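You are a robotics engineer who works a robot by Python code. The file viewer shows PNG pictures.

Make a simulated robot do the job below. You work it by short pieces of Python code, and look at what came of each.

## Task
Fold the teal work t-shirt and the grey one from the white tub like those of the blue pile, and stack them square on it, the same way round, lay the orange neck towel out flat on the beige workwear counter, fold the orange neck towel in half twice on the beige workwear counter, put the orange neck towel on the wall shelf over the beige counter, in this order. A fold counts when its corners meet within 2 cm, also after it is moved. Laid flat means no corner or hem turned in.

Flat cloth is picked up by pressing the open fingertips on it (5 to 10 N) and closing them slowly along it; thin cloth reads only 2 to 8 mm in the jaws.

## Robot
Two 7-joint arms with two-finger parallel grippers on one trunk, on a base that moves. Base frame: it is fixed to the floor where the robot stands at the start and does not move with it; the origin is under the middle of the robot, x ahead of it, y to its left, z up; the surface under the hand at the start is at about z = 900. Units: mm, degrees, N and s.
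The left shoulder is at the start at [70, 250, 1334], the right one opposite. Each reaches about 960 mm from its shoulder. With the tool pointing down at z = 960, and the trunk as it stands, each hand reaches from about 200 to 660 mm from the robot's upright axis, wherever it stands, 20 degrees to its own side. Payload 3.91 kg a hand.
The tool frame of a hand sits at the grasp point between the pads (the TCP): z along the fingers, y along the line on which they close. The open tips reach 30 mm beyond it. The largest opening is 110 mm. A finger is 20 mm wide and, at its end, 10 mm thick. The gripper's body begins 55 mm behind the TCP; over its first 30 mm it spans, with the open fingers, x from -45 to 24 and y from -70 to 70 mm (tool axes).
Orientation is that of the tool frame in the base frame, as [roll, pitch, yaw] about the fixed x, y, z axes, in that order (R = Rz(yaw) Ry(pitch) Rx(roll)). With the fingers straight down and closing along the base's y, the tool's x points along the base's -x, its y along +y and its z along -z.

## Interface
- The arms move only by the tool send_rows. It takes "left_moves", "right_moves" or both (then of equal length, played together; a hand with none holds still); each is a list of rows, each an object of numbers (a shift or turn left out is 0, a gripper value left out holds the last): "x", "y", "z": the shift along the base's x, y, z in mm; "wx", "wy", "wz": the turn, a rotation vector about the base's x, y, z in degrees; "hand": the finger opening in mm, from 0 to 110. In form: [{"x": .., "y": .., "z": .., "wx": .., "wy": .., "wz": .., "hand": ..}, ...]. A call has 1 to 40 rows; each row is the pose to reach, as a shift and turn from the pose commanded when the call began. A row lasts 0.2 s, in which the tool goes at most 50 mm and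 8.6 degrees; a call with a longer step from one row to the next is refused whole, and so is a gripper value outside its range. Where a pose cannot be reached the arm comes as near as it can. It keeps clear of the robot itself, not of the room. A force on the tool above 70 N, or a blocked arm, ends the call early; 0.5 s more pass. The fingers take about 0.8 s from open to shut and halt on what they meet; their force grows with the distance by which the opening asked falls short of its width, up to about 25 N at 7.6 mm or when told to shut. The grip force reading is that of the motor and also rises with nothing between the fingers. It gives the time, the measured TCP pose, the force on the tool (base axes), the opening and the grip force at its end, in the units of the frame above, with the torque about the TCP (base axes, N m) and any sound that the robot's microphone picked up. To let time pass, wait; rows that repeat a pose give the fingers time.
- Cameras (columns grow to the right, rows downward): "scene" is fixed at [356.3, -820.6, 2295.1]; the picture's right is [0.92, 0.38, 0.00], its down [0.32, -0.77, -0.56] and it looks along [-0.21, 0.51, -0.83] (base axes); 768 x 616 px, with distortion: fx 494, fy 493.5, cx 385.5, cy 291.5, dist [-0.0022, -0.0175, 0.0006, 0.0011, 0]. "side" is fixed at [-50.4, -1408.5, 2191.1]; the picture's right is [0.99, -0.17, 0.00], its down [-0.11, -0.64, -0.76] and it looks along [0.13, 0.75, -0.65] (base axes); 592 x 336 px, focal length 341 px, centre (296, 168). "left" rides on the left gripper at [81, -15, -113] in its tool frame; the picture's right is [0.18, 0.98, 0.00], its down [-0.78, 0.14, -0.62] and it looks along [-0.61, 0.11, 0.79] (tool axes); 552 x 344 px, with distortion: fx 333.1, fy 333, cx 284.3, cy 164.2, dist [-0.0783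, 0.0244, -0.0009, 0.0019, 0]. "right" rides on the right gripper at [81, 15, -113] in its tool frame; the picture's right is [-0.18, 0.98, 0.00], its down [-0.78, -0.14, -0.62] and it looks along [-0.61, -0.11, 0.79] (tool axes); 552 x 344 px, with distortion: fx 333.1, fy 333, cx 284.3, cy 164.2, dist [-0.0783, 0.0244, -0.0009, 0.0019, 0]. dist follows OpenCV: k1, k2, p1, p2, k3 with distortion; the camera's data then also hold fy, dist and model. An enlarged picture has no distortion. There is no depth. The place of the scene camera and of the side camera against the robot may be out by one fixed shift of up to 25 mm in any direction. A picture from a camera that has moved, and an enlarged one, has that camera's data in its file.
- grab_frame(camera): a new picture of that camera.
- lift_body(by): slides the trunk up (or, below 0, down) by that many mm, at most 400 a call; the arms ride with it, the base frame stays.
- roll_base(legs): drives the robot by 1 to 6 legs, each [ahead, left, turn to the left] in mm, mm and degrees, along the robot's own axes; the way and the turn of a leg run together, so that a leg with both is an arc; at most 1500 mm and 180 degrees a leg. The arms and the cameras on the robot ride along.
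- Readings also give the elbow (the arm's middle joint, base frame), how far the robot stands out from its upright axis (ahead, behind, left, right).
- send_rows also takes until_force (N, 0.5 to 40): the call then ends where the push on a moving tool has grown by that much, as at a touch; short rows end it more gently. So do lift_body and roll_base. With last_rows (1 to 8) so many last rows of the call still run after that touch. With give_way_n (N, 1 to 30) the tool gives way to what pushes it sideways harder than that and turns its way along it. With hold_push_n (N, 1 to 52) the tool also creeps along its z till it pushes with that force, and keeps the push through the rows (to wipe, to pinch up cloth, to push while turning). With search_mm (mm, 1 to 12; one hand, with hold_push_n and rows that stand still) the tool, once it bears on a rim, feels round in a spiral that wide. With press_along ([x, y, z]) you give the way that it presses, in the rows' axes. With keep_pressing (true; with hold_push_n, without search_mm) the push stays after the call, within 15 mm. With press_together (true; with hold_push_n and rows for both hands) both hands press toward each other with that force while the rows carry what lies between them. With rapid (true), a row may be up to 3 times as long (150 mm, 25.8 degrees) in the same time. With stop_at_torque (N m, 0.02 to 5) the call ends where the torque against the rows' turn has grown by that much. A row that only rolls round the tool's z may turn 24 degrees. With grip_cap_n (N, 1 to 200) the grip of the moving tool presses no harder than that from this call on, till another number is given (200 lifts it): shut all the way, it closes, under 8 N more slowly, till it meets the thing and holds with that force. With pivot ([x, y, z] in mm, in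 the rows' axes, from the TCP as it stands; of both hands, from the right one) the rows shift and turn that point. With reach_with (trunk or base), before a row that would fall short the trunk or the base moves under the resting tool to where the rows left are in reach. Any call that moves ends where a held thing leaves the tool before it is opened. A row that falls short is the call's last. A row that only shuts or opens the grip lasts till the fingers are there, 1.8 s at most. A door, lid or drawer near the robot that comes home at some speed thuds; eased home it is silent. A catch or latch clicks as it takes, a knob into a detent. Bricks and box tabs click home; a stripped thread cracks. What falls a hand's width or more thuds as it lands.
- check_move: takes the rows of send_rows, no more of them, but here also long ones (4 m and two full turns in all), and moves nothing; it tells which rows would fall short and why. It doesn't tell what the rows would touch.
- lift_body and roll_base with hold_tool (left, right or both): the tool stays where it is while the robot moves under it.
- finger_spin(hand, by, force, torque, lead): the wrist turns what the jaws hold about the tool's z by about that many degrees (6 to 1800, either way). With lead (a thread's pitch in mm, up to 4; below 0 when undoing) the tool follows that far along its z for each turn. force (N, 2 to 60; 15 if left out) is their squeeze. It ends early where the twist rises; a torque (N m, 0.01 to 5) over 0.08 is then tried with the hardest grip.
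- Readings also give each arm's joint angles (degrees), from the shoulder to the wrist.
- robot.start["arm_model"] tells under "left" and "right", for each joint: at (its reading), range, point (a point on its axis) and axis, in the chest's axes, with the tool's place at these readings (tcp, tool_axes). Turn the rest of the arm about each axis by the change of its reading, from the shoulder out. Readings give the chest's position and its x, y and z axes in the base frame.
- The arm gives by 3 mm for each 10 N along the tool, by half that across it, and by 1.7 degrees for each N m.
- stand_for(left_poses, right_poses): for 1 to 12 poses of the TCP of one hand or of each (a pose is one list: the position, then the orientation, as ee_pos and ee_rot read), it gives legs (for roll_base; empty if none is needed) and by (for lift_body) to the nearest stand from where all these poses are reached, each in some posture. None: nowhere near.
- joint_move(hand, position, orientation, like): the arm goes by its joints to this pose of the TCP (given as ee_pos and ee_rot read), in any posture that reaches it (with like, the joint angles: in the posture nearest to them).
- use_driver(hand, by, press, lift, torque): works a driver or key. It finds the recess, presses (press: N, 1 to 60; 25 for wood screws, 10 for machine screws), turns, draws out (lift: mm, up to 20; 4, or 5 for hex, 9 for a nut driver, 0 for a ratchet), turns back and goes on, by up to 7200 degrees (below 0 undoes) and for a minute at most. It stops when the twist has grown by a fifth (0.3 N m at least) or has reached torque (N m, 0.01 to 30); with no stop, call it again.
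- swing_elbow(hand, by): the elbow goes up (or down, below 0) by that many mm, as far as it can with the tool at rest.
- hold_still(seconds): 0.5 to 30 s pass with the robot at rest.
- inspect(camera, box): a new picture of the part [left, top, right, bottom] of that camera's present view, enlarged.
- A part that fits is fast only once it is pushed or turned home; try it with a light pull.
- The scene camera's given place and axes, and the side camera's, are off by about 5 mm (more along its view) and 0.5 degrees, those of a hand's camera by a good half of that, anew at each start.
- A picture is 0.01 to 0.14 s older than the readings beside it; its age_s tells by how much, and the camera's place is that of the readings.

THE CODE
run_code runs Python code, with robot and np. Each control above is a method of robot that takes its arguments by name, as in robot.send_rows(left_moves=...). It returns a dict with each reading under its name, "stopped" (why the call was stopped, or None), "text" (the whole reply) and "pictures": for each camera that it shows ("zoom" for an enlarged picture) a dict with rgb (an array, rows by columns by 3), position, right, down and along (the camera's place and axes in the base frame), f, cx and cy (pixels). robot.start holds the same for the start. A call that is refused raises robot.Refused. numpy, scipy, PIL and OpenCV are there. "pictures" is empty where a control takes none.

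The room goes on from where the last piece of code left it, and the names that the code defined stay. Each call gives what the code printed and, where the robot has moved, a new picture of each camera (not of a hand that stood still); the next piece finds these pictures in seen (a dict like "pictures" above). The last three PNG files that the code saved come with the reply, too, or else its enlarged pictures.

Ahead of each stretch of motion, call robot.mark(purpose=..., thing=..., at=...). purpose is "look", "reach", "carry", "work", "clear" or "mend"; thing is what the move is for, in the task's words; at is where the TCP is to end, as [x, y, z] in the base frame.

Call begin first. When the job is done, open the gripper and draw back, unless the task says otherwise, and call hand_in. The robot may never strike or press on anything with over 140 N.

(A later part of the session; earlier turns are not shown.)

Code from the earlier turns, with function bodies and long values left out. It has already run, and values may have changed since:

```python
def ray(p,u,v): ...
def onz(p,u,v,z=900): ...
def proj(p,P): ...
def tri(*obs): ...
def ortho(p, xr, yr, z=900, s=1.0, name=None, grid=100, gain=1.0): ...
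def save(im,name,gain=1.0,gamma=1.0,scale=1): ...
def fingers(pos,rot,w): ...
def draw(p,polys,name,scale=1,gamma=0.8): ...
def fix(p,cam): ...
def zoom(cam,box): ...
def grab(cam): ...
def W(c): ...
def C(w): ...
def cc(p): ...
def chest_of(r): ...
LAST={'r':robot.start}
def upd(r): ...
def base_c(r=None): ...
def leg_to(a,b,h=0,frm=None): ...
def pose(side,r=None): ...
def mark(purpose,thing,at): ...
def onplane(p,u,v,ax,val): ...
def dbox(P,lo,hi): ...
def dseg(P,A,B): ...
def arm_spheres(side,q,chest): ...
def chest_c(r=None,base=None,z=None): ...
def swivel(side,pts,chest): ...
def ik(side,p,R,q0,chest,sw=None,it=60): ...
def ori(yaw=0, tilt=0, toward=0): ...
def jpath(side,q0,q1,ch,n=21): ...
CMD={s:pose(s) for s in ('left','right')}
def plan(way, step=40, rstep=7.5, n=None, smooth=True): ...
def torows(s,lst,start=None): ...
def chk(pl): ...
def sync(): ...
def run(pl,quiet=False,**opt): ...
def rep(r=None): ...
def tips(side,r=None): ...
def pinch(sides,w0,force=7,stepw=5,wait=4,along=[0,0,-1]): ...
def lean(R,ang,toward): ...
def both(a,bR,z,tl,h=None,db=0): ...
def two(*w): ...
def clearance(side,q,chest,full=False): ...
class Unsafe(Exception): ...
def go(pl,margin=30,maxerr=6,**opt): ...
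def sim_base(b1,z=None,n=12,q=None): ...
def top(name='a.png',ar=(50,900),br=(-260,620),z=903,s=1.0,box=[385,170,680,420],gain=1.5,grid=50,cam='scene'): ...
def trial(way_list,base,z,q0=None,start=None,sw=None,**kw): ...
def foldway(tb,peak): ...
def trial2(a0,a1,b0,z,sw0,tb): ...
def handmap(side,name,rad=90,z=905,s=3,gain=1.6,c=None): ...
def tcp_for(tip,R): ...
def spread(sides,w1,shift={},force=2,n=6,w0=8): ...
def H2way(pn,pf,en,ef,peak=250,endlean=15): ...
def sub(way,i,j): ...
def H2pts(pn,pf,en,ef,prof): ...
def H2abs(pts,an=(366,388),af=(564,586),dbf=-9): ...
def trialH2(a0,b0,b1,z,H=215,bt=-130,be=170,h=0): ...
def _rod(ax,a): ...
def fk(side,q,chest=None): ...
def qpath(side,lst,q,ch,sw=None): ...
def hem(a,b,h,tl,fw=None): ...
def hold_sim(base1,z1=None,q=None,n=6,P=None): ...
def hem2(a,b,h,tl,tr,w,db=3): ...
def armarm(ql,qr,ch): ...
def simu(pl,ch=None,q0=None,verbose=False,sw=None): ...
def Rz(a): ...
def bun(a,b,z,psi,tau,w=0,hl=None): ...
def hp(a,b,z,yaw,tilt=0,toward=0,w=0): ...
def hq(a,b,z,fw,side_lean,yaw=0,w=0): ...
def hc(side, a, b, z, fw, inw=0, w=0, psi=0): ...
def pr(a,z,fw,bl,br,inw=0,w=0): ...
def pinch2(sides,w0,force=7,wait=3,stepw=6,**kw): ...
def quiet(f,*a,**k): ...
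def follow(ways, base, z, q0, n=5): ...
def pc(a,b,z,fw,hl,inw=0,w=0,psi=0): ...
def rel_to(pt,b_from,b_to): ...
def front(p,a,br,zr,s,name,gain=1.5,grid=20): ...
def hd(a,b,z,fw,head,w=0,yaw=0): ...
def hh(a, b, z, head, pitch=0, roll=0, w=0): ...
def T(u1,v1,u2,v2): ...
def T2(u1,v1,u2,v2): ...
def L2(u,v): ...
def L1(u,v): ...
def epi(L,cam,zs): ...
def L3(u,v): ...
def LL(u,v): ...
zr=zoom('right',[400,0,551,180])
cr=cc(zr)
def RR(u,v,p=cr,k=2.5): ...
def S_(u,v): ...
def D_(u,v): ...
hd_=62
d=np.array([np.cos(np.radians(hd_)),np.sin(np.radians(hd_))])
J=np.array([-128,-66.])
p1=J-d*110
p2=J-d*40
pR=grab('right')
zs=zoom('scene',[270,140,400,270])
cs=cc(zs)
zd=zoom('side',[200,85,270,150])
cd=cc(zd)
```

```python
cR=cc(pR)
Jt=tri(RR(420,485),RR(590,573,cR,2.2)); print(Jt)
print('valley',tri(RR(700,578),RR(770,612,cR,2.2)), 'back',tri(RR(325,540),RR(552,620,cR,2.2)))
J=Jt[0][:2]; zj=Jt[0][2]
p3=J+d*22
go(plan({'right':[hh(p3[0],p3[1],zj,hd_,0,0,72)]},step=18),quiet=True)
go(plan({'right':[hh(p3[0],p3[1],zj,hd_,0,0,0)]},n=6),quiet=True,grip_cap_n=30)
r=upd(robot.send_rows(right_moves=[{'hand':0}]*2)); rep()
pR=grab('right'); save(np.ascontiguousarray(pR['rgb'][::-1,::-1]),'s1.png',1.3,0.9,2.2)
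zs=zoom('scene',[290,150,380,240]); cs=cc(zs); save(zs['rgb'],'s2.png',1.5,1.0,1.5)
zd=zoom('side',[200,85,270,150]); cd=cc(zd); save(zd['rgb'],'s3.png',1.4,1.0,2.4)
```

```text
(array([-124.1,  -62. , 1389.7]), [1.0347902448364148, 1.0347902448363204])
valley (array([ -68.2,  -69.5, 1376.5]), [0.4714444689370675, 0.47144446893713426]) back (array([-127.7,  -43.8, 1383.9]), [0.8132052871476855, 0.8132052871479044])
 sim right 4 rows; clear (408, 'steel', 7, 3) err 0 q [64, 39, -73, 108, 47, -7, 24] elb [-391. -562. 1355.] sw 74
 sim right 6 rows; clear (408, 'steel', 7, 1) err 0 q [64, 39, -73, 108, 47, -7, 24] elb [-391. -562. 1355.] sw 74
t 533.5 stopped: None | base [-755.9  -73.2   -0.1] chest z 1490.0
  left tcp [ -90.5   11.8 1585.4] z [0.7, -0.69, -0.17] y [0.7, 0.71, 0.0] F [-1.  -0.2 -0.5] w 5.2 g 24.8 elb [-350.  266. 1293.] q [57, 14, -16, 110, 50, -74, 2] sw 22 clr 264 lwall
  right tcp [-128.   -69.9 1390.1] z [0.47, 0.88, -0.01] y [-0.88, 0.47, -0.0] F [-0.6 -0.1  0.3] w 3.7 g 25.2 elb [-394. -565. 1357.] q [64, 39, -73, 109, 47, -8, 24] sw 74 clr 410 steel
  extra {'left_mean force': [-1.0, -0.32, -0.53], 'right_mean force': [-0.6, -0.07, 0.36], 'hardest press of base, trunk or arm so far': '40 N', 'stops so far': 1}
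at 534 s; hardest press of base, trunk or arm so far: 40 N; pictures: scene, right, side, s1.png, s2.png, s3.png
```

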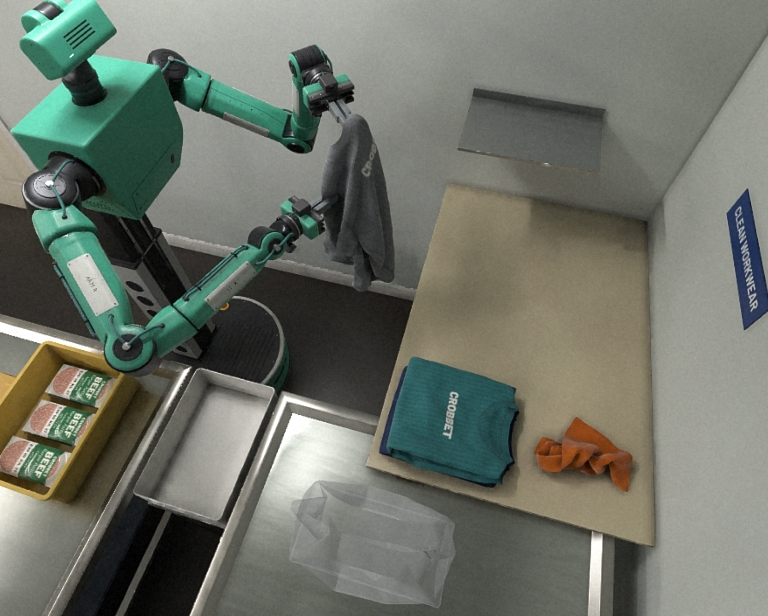

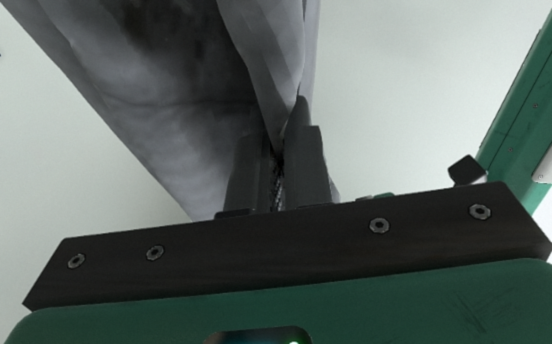

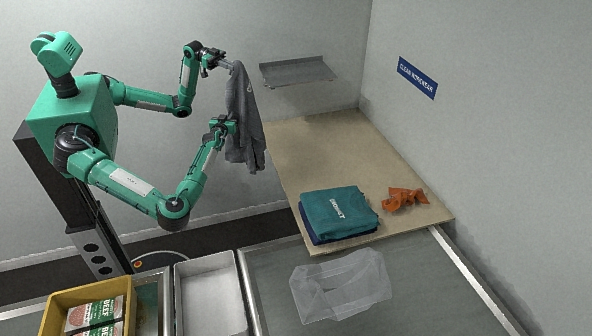

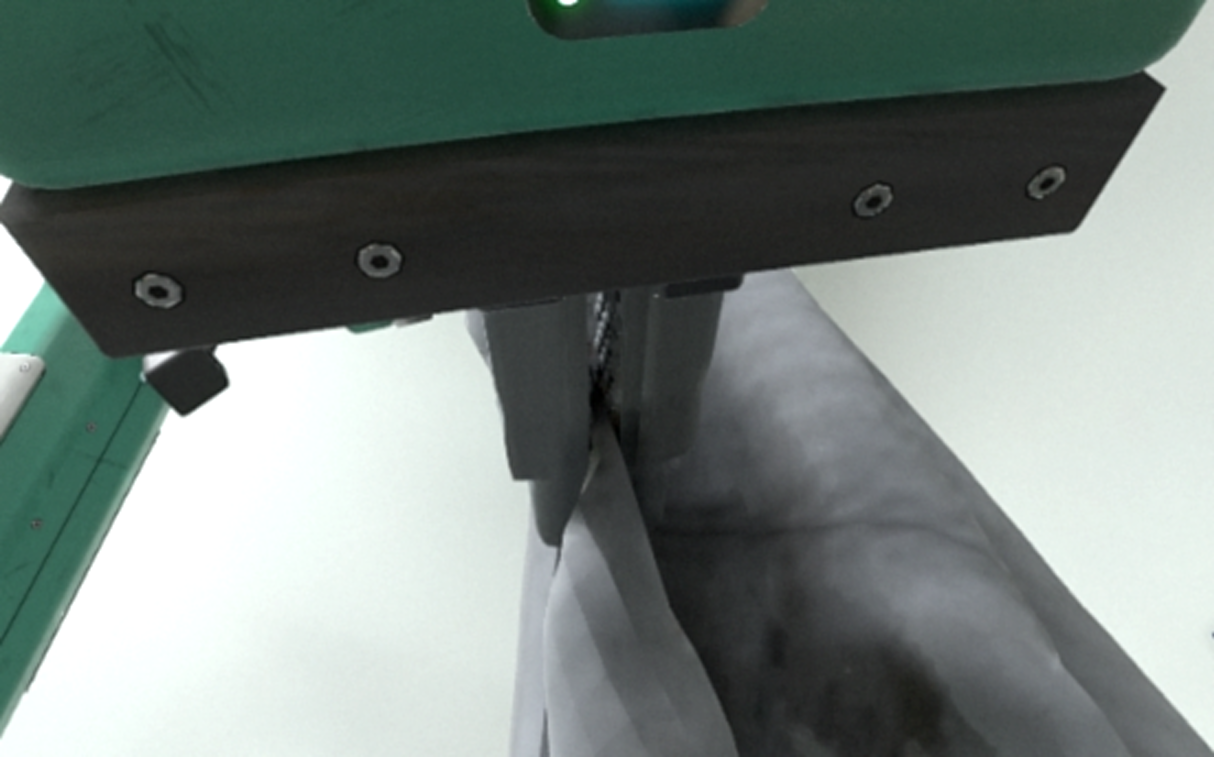

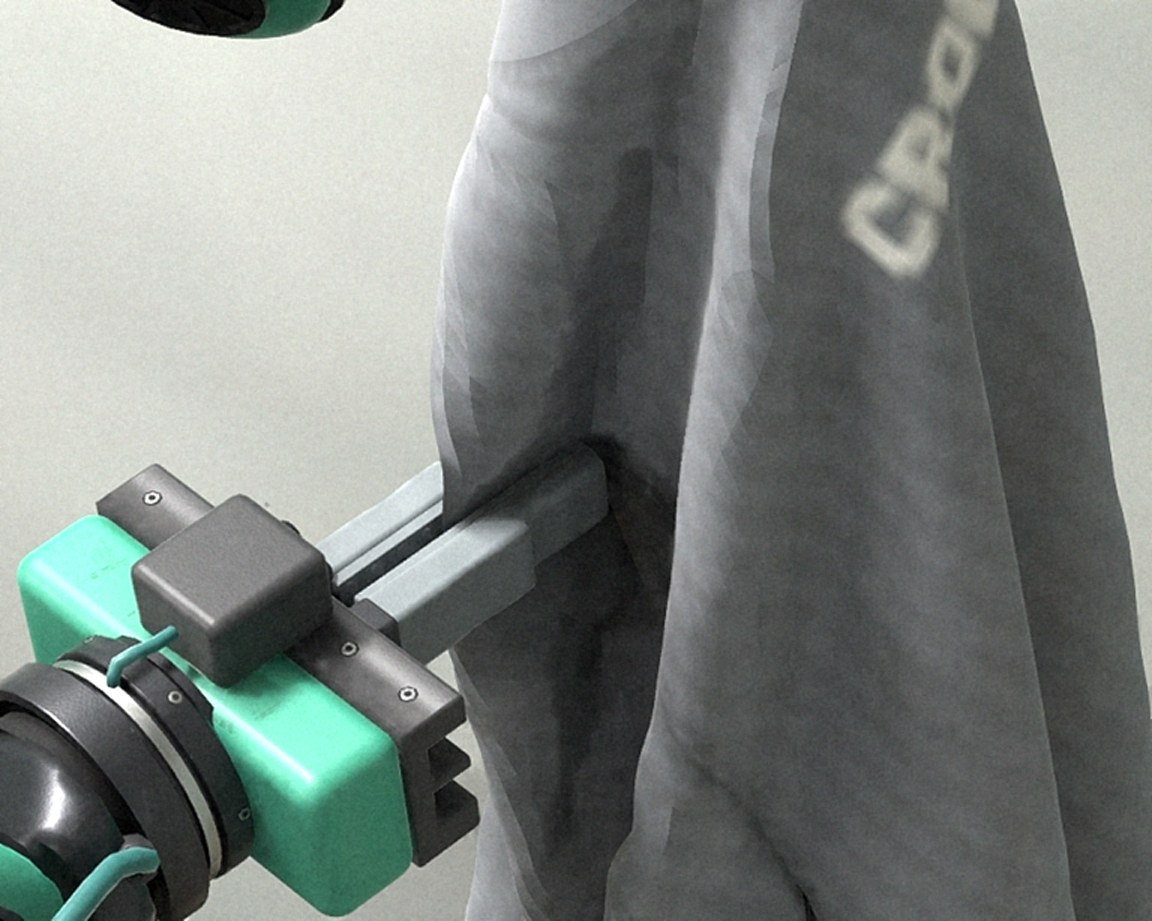

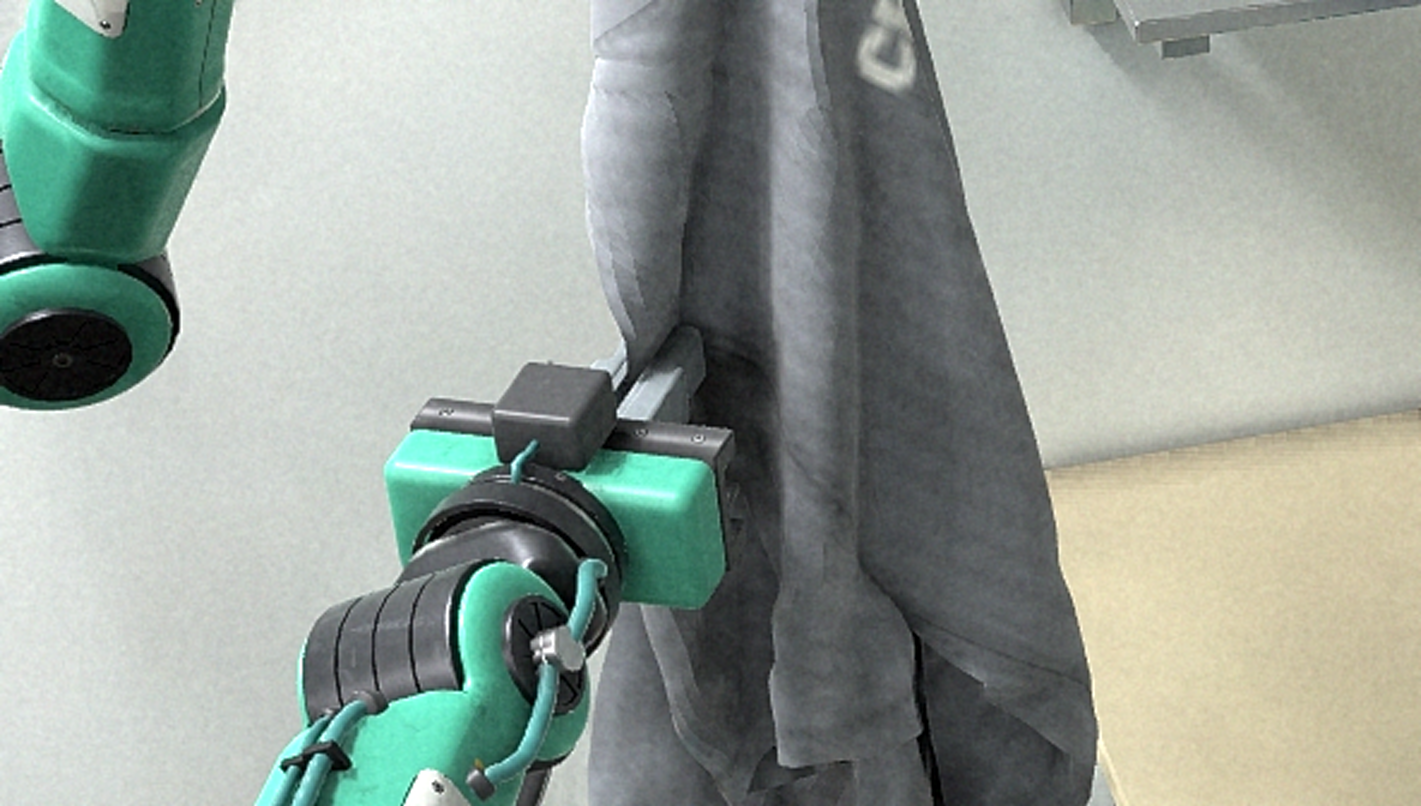

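```python
print(tips('left'),tips('right'))
def show(P): print(np.round(P[0]),'x',P[1][:,0].round(2),'y',P[1][:,1].round(2),'z',P[1][:,2].round(2))
show(hc('right',-90,-130,1500,10,10,0,15)); show(hc('right',-90,-130,1500,10,10,0,-15)); show(hc('left',-90,-130,1500,10,10,0,15))
for psi in (15,-15):
    w=two((hh(-75,40,1510,-52,10,0,0),hc('right',-110,-130,1410,20,62,0,0)),(hh(-90,50,1400,-62,5,0,0),hc('right',-90,-150,1460,18,35,0,psi/2)),(hh(-105,-20,1310,-70,0,0,0),hc('right',-80,-110,1500,15,5,0,psi)))
    out=trial([w,{'left':[hh(-135,70,1200,-70,0,0,70),hh(-110,-40,1130,-70,0,0,70)]}],base_c(),1490)
```

```text
[ -69.6   -9.  1580.2] [-114.   -43.4 1389.9]
[ -94. -136. 1529.] x [ 0.3 -0.9 -0.2] y [-0.9 -0.2 -0.2] z [ 0.1  0.2 -1. ]
[ -96. -134. 1529.] x [-0.2 -1.  -0.2] y [-0.9  0.2 -0.2] z [ 0.2  0.1 -1. ]
[ -96. -126. 1529.] x [-0.2  1.  -0.2] y [0.9 0.2 0.2] z [ 0.2 -0.1 -1. ]
 sim left 13 rows; clear (221, 'lwall', 7, 6) err 0 q [25, 11, -10, 98, 89, -62, -56] elb [-504.  253. 1142.] sw 15
 sim right 13 rows; clear (443, 'pile', 19, 0) err 1 q [143, 3, -146, 77, -23, 58, 108] elb [-434. -336. 1800.] sw 156
 sim left 9 rows; clear (244, 'lwall', 7, 3) err 0 q [17, 5, -8, 80, 95, -63, -84] elb [-553.  212. 1115.] sw 9
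 sim left 14 rows; clear (221, 'lwall', 7, 6) err 0 q [25, 11, -9, 98, 89, -62, -56] elb [-504.  253. 1142.] sw 15
 sim right 14 rows; clear (443, 'pile', 19, 0) err 4 q [144, 0, -146, 77, -30, 59, 143] elb [-439. -312. 1804.] sw 159
 sim left 9 rows; clear (244, 'lwall', 7, 3) err 0 q [17, 5, -8, 80, 95, -63, -84] elb [-553.  212. 1115.] sw 9
at 534 s; hardest press of base, trunk or arm so far: 40 N; pictures: none, as the robot has not moved
```

```python
for zR,fw,inw,psi in ((1400,50,15,-10),(1380,40,20,-10),(1330,35,15,-10),(1420,65,15,-10),(1400,55,0,0)):
    print(zR,fw,inw,psi); show(hc('right',-60,-110,zR,fw,inw,0,psi))
    zl_=zR-190
    w=two((hh(-65,50,1490,-52,10,0,0),hc('right',-100,-120,1375,fw*0.8,58,0,0)),(hh(-70,60,(1490+zl_)/2-20,-62,10,0,0),hc('right',-75,-150,(1375+zR)/2,fw,35,0,psi/2)),(hh(-75,-20,zl_,-70,10,0,0),hc('right',-60,-110,zR,fw,inw,0,psi)))
    out=trial([w,{'left':[hh(-105,70,zl_-110,-70,15,0,70),hh(-80,-40,zl_-180,-70,15,0,70)]}],base_c(),1490)
```

```text
1400 50 15 -10
[ -83. -114. 1419.] x [ 0.  -1.  -0.2] y [-0.6  0.1 -0.8] z [ 0.8  0.1 -0.6]
 sim left 15 rows; clear (216, 'lwall', 7, 8) err 0 q [26, 12, -13, 86, 86, -63, -63] elb [-498.  258. 1147.] sw 19
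 sim right 15 rows; clear (430, 'pile', 19, 3) err 0 q [133, 12, -137, 106, 59, -40, 27] elb [-391. -395. 1750.] sw 143
 sim left 9 rows; clear (208, 'counter', 17, 8) err 0 q [23, 7, -15, 65, 87, -60, -86] elb [-515.  221. 1131.] sw 15
1380 40 20 -10
[ -80. -117. 1402.] x [ 0.1 -1.  -0.3] y [-0.8  0.1 -0.6] z [ 0.7  0.2 -0.7]
 sim left 15 rows; clear (216, 'lwall', 7, 8) err 0 q [25, 12, -13, 84, 86, -63, -66] elb [-503.  255. 1143.] sw 18
 sim right 15 rows; clear (433, 'pile', 19, 2) err 35 q [137, 9, -146, 103, 75, -22, 19] elb [-404. -372. 1769.] sw 152
 sim left 9 rows; clear (195, 'counter', 17, 8) err 0 q [23, 6, -14, 62, 88, -60, -89] elb [-513.  216. 1131.] sw 14
1330 35 15 -10
[ -78. -115. 1354.] x [-0.  -1.  -0.2] y [-0.8  0.1 -0.6] z [ 0.6  0.2 -0.8]
 sim left 16 rows; clear (216, 'lwall', 7, 8) err 0 q [23, 11, -13, 79, 88, -62, -74] elb [-512.  246. 1137.] sw 17
 sim right 16 rows; clear (436, 'pile', 19, 2) err 277 q [147, -15, -146, 106, 63, 2, 53] elb [-463. -211. 1802.] sw 172
 sim left 9 rows; clear (168, 'counter', 17, 8) err 0 q [25, 4, -13, 50, 91, -60, -100] elb [-501.  201. 1136.] sw 12
1420 65 15 -10
[ -87. -113. 1432.] x [ 0.1 -1.  -0.1] y [-0.4  0.1 -0.9] z [ 0.9  0.1 -0.4]
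 sim left 16 rows; clear (216, 'lwall', 7, 10) err 0 q [27, 13, -13, 88, 85, -64, -60] elb [-492.  261. 1151.] sw 19
 sim right 16 rows; clear (425, 'pile', 19, 4) err 0 q [108, 26, -108, 111, 33, -70, 14] elb [-337. -484. 1597.] sw 108
 sim left 9 rows; clear (222, 'counter', 17, 8) err 0 q [23, 8, -15, 69, 86, -60, -82] elb [-516.  226. 1131.] sw 16
1400 55 0 0
[ -85. -110. 1417.] x [-0. -1. -0.] y [-0.6  0.  -0.8] z [ 0.8  0.  -0.6]
 sim left 16 rows; clear (216, 'lwall', 7, 8) err 0 q [26, 12, -13, 86, 86, -63, -63] elb [-498.  258. 1147.] sw 18
 sim right 16 rows; clear (428, 'pile', 19, 3) err 0 q [128, 12, -131, 106, 57, -55, 20] elb [-371. -394. 1725.] sw 137
 sim left 9 rows; clear (208, 'counter', 17, 8) err 0 q [23, 7, -15, 65, 87, -60, -86] elb [-515.  221. 1131.] sw 15
at 534 s; hardest press of base, trunk or arm so far: 40 N; pictures: none, as the robot has not moved
```

```python
r=LAST['r']; ch=chest_c()
ql=np.array(r['left_joint angles']); qr=np.array(r['right_joint angles'])
for sw in (40,20):
    q=ik('right',CMD['right'][0],CMD['right'][1],qr,ch,sw,200)[0]; print('sw',sw,q.round(),fk('right',q,ch)[2][3].round())
    for zR,fw,inw,psi in ((1400,50,15,-10),(1420,65,15,-10)):
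        zl_=zR-190
        w=two((hh(-65,50,1490,-52,10,0,0),hc('right',-100,-120,1375,fw*0.8,58,0,0)),(hh(-70,60,(1490+zl_)/2-20,-62,10,0,0),hc('right',-75,-150,(1375+zR)/2,fw,35,0,psi/2)),(hh(-75,-20,zl_,-70,10,0,0),hc('right',-60,-110,zR,fw,inw,0,psi)))
        out=trial([w],base_c(),1490,q0={'left':ql,'right':q})
print('other: first swing forward, then roll')
for zR,fw,inw,psi in ((1420,65,15,-10),(1420,75,5,-10)):
    zl_=zR-190
    w=two((hh(-55,40,1490,-52,10,0,0),hh(-90,-110,1385,30,10,0,0)),(hh(-60,60,(1490+zl_)/2-20,-62,10,0,0),hh(-60,-140,1400,15,20,-45,0)),(hh(-75,-20,zl_,-70,10,0,0),hc('right',-40,-110,zR,fw,inw,0,psi)))
    show(hh(-60,-140,1400,15,20,-45,0))
    out=trial([w],base_c(),1490)
```

```text
sw 40 [ 39.  24. -37. 108.  70. -34. -20.] [-438. -475. 1212.]
 sim left 15 rows; clear (216, 'lwall', 7, 8) err 0 q [26, 12, -13, 86, 86, -63, -63] elb [-498.  258. 1147.] sw 19
 sim right 15 rows; clear (284, 'steel', 7, 0) err 0 q [72, 22, -60, 106, 32, -90, -21] elb [-328. -460. 1381.] sw 63
 sim left 16 rows; clear (216, 'lwall', 7, 10) err 0 q [27, 13, -13, 88, 85, -64, -60] elb [-492.  261. 1151.] sw 19
 sim right 16 rows; clear (279, 'steel', 7, 0) err 0 q [62, 19, -54, 111, 11, -88, -29] elb [-344. -440. 1321.] sw 54
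sw 20 [ 31.  10. -22. 108.  66. -49. -29.] [-465. -388. 1161.]
 sim left 15 rows; clear (216, 'lwall', 7, 8) err 0 q [26, 12, -13, 86, 86, -63, -63] elb [-498.  258. 1147.] sw 19
 sim right 15 rows; clear (226, 'steel', 7, 0) err 0 q [62, 16, -48, 106, 24, -95, -32] elb [-337. -421. 1322.] sw 49
 sim left 16 rows; clear (216, 'lwall', 7, 10) err 0 q [27, 13, -13, 88, 85, -64, -60] elb [-492.  261. 1151.] sw 19
 sim right 16 rows; clear (223, 'steel', 7, 0) err 0 q [54, 12, -44, 111, 4, -90, -41] elb [-362. -394. 1268.] sw 40
other: first swing forward, then roll
[ -87. -147. 1410.] x [-0.1 -0.8 -0.7] y [-0.4  0.6 -0.7] z [ 0.9  0.2 -0.3]
 sim left 16 rows; clear (216, 'lwall', 7, 8) err 0 q [27, 13, -14, 88, 85, -63, -60] elb [-492.  263. 1151.] sw 19
 sim right 16 rows; clear (304, 'steel', 7, 4) err 0 q [78, 26, -73, 108, 21, -81, -13] elb [-327. -482. 1422.] sw 75
[ -87. -147. 1410.] x [-0.1 -0.8 -0.7] y [-0.4  0.6 -0.7] z [ 0.9  0.2 -0.3]
 sim left 17 rows; clear (216, 'lwall', 7, 8) err 0 q [27, 13, -14, 88, 85, -63, -60] elb [-492.  263. 1151.] sw 19
 sim right 17 rows; clear (303, 'steel', 7, 4) err 0 q [78, 21, -78, 106, 6, -90, -9] elb [-316. -452. 1414.] sw 77
at 534 s; hardest press of base, trunk or arm so far: 40 N; pictures: none, as the robot has not moved
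```

```python
mark('carry','grey work t-shirt',(-40,-110,1440))
w=two((hh(-55,40,1490,-52,10,0,0),hh(-90,-110,1385,30,10,0,0)),(hh(-60,60,1345,-62,10,0,0),hh(-65,-140,1410,15,20,-45,0)),(hh(-80,-30,1235,-70,10,0,0),hc('right',-60,-110,1445,65,15,0,-10)))
go(plan(w,step=28))
zs=zoom('scene',[250,130,420,330]); cs=cc(zs); save(zs['rgb'],'s2.png',1.5,0.9,1.5)
zd=zoom('side',[190,85,290,220]); cd=cc(zd); save(zd['rgb'],'s3.png',1.4,0.9,2.4)
```

```text
sim left 16 rows; clear (217, 'lwall', 7, 8) err 0 q [26, 13, -14, 90, 84, -63, -58] elb [-492.  259. 1148.] sw 19
 sim right 16 rows; clear (302, 'steel', 7, 3) err 0 q [80, 26, -72, 111, 24, -85, -13] elb [-321. -484. 1435.] sw 75
t 538.0 stopped: None | base [-755.9  -73.2   -0.1] chest z 1489.6
  left tcp [ -90.4   -1.8 1241.2] z [0.34, -0.92, -0.18] y [0.94, 0.35, -0.0] F [-1.1 -0.2  1. ] w 4.8 g 25.0 elb [-497.  259. 1148.] q [26, 13, -14, 91, 83, -63, -57] sw 19 clr 270 lwall
  right tcp [ -87.6 -112.6 1456.5] z [0.91, 0.1, -0.41] y [-0.42, 0.08, -0.9] F [-0.  -0.4 -0.6] w 3.7 g 24.9 elb [-323. -485. 1438.] q [81, 26, -72, 112, 24, -85, -12] sw 75 clr 491 steel
  extra {'hardest press of base, trunk or arm so far': '40 N', 'stops so far': 1}
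at 540 s; hardest press of base, trunk or arm so far: 40 N; pictures: scene, right, left, side, s2.png, s3.png
```

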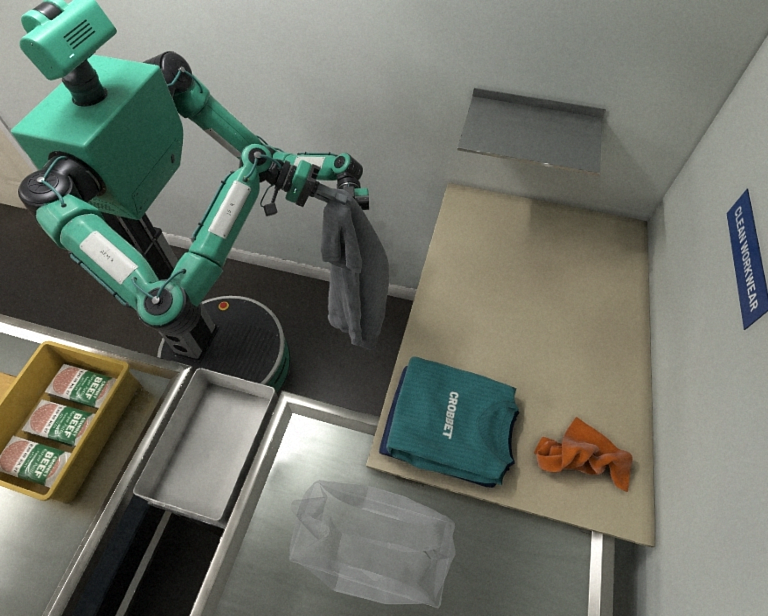

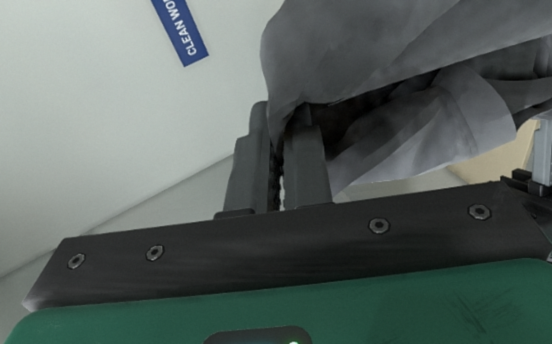

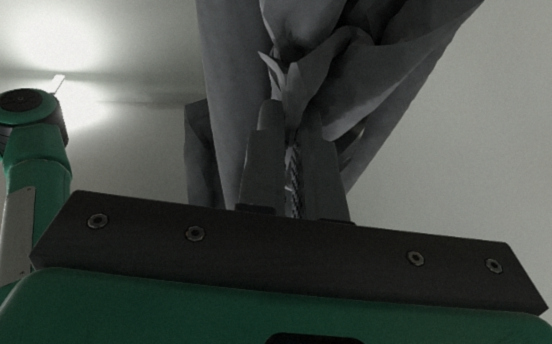

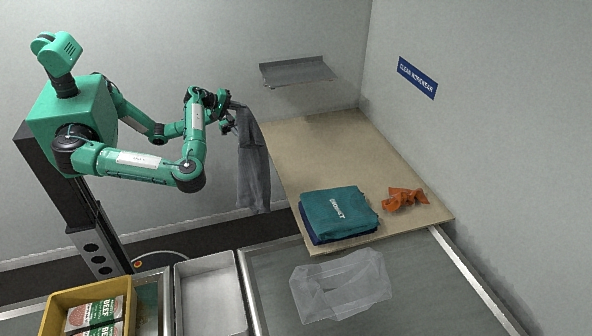

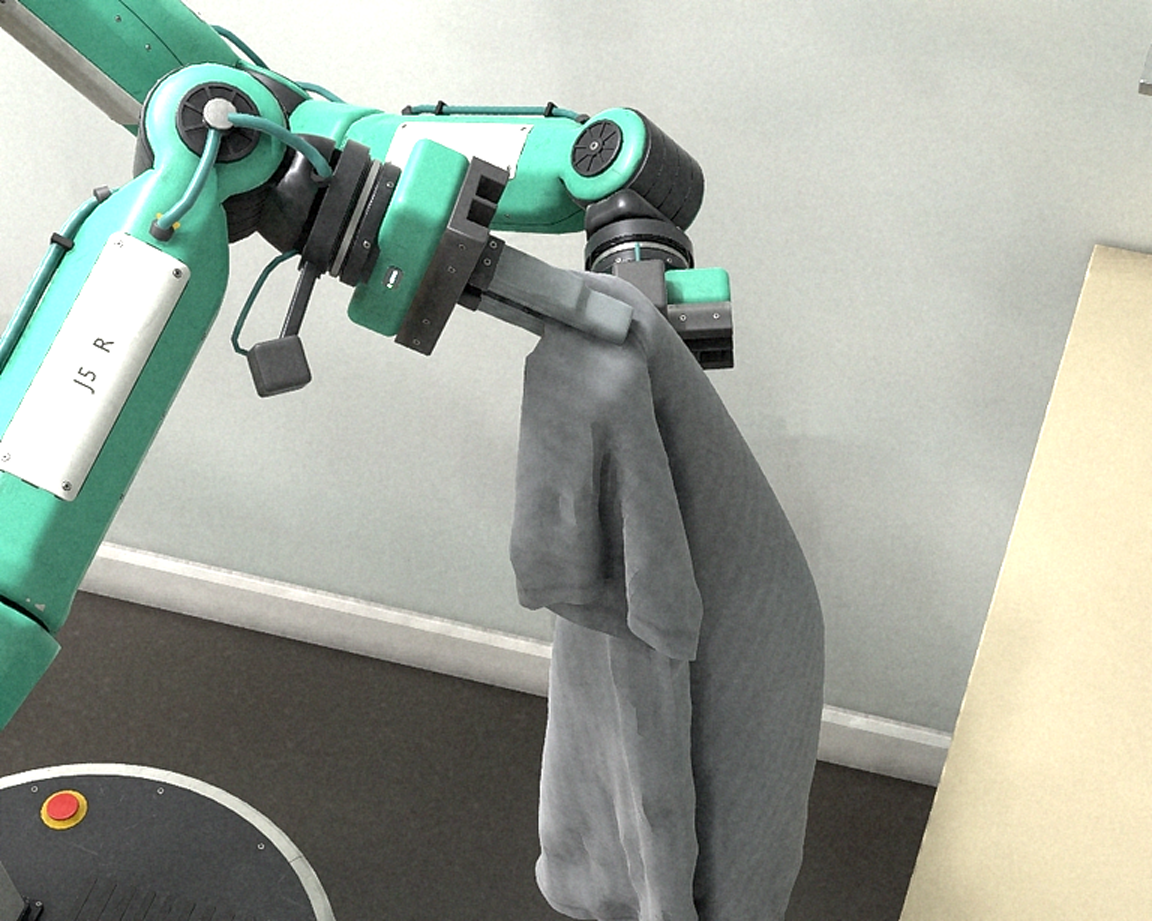

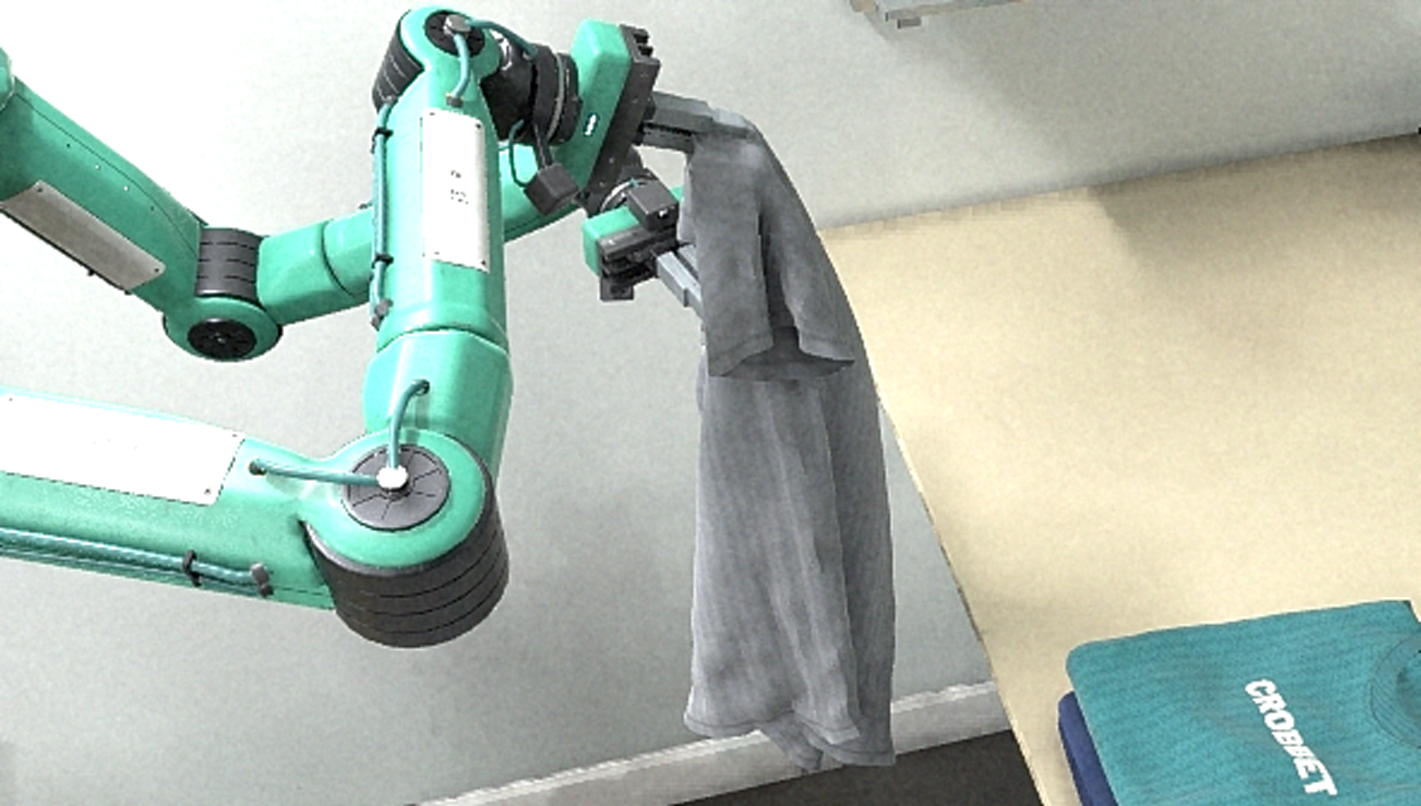

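```python
mark('reach','grey work t-shirt',(-135,105,1100))
go(plan({'left':[hh(-80,-30,1228,-70,10,0,40)]},n=3),quiet=True)
go(plan({'left':[hh(-105,45,1210,-70,12,0,60),hh(-125,80,1090,-68,20,0,72)]},step=30))
r=upd(robot.hold_still(seconds=0.8))
pL=grab('left'); cL=cc(pL); save(np.ascontiguousarray(pL['rgb'][::-1,::-1]),'s1.png',1.5,0.9,2.2)
zs=zoom('scene',[280,160,420,360]); cs=cc(zs); save(zs['rgb'],'s2.png',1.5,0.9,1.5)
zd=zoom('side',[200,95,290,220]); cd=cc(zd); save(zd['rgb'],'s3.png',1.4,0.9,2.4)
```

```text
sim left 3 rows; clear (271, 'lwall', 7, 0) err 0 q [26, 13, -14, 90, 84, -63, -59] elb [-495.  258. 1146.] sw 19
 sim left 7 rows; clear (211, 'lwall', 7, 5) err 0 q [15, 21, -10, 87, 87, -65, -71] elb [-569.  315. 1133.] sw 27
t 543.4 stopped: None | base [-755.9  -73.2   -0.1] chest z 1489.8
  left tcp [-135.7  106.5 1100.1] z [0.34, -0.87, -0.34] y [0.93, 0.37, -0.0] F [-0.4 -0.2  0.6] w 71.8 g 0.0 elb [-571.  318. 1134.] q [15, 22, -10, 87, 87, -66, -71] sw 28 clr 212 lwall
  right tcp [ -87.1 -111.5 1456.3] z [0.91, 0.11, -0.4] y [-0.41, 0.07, -0.91] F [-0.6  0.1 -1. ] w 3.7 g 25.4 elb [-324. -486. 1438.] q [81, 26, -73, 112, 24, -85, -13] sw 75 clr 491 steel
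  extra {'hardest press of base, trunk or arm so far': '40 N', 'stops so far': 1}
at 546 s; hardest press of base, trunk or arm so far: 40 N; pictures: scene, left, side, s1.png, s2.png, s3.png
```

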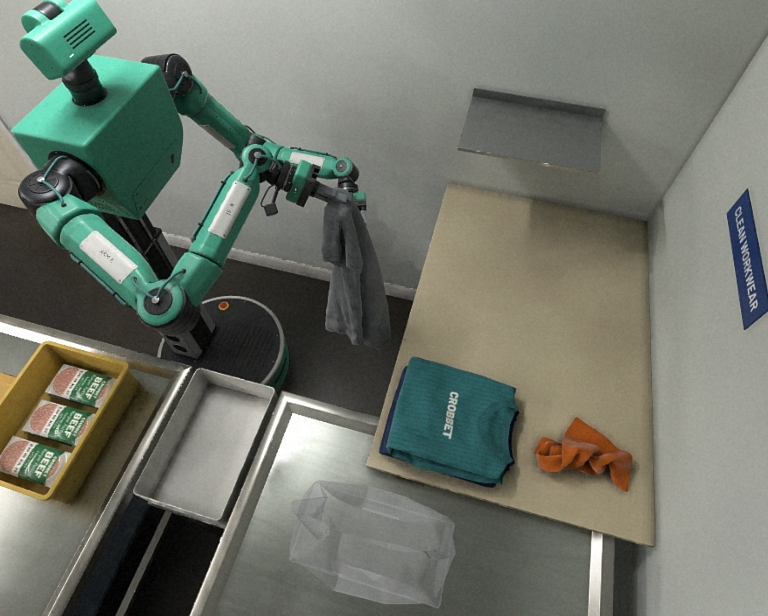

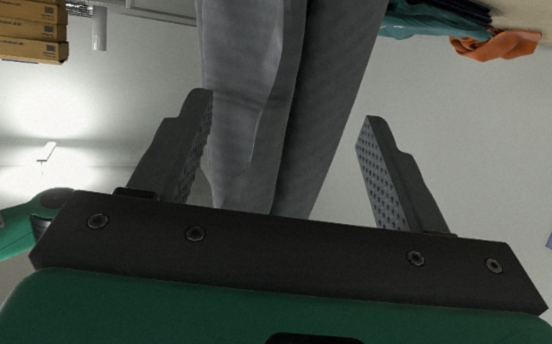

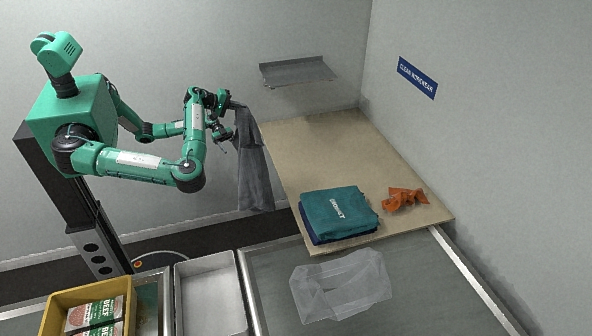

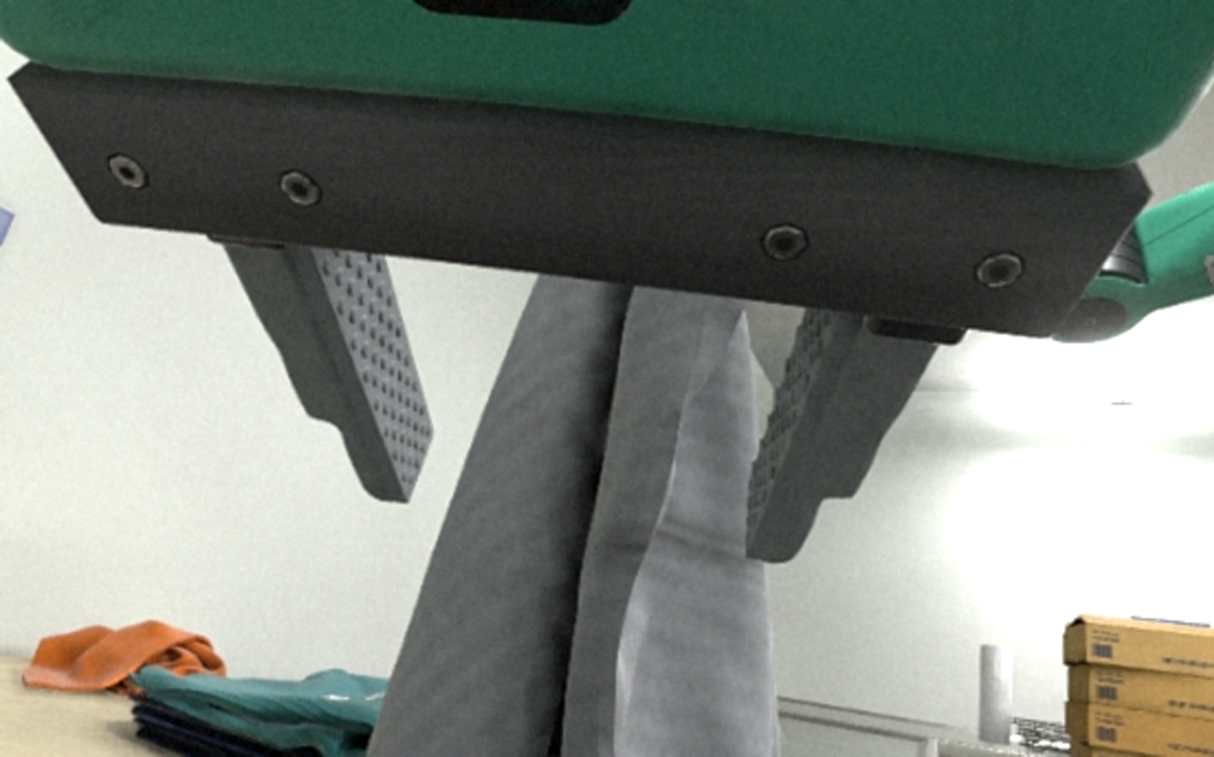

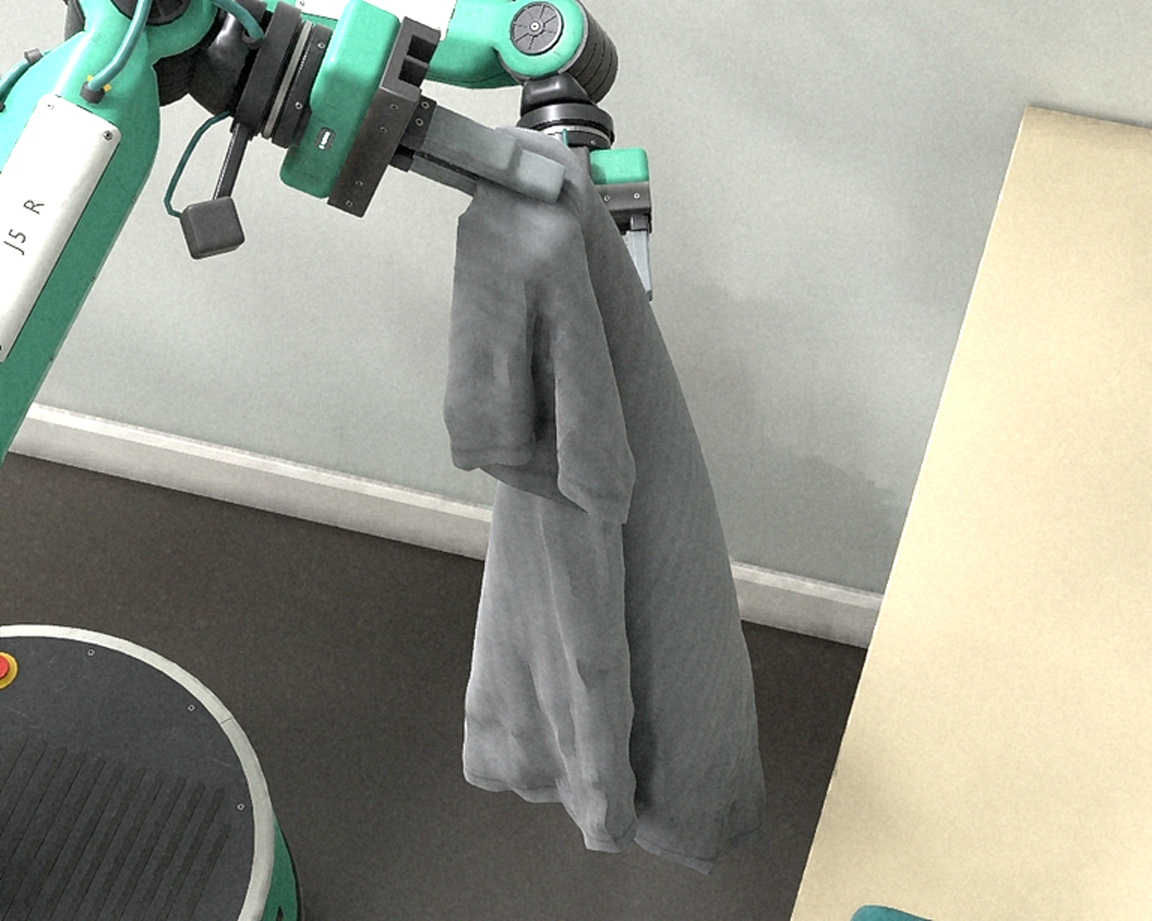

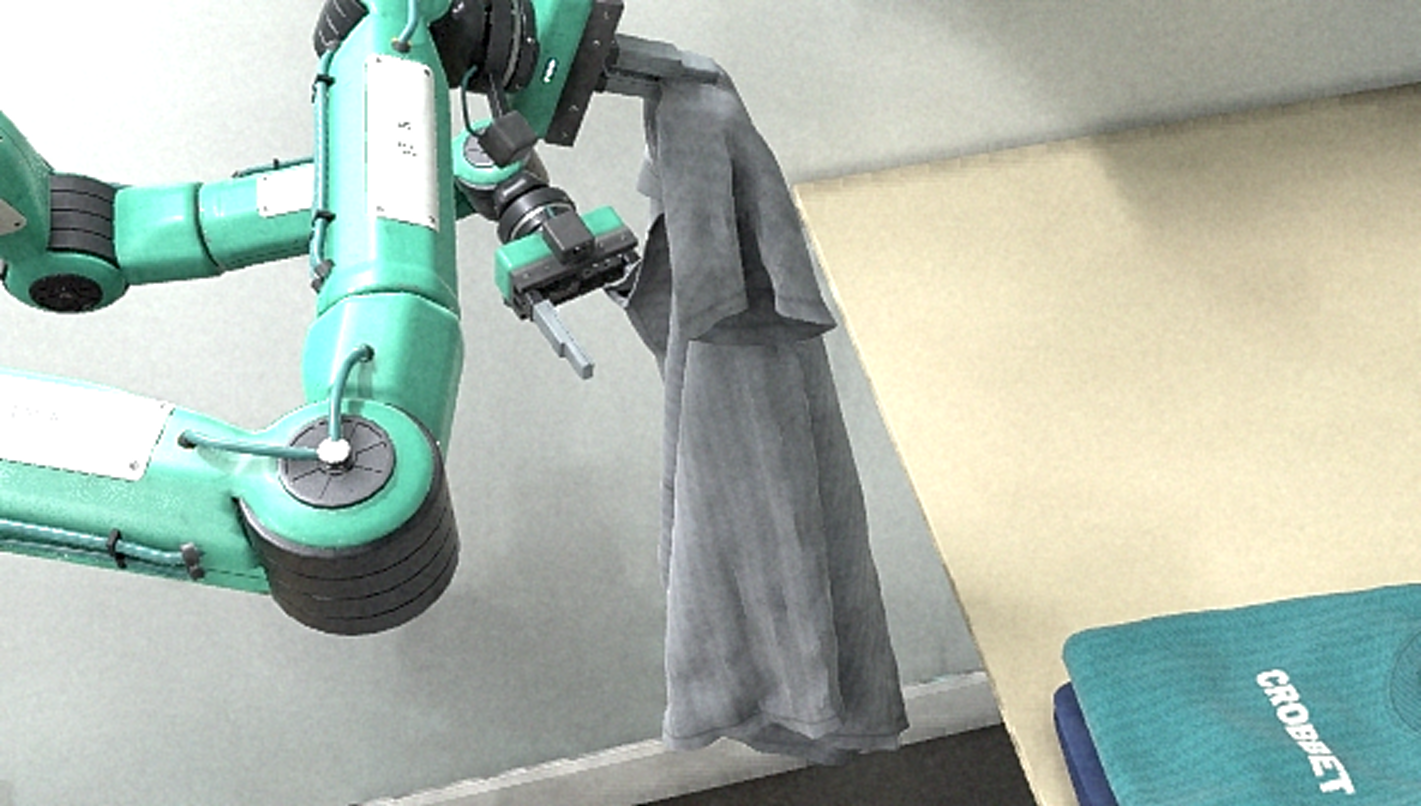

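```python
zl=zoom('left',[170,20,330,215]); cl=cc(zl); save(np.ascontiguousarray(zl['rgb'][::-1,::-1]),'s1.png',1.6,1.0,2.5)
zl2=zoom('left',[190,55,300,135]); cl2=cc(zl2); save(np.ascontiguousarray(zl2['rgb'][::-1,::-1]),'s2.png',1.9,1.0,2.5)
zd=zoom('side',[220,110,256,165]); cd=cc(zd); save(zd['rgb'],'s3.png',1.4,1.0,2.4)
for u,v in ((655,540),(750,540),(742,312),(775,390)):
    o=RR(u,v,cL,2.2)
    print((u,v),[np.round(onplane(*o,np.array([0,b,0.]),np.array([0,1.,0]))) for b in (-40,-70,-100)])
```

```text
Traceback (most recent call last):
  File "code199", line 6, in <module>
    print((u,v),[np.round(onplane(*o,np.array([0,b,0.]),np.array([0,1.,0]))) for b in (-40,-70,-100)])
                          ~~~~~~~^^^^^^^^^^^^^^^^^^^^^^^^^^^^^^^^^^^^^^^^^^
  File "code13", line 3, in onplane
    o,d=ray(p,u,v); return o+d*(val-o[ax])/d[ax]
                                    ~^^^^
IndexError: arrays used as indices must be of integer (or boolean) type
at 546 s; hardest press of base, trunk or arm so far: 40 N; pictures: s1.png, s2.png, s3.png
```

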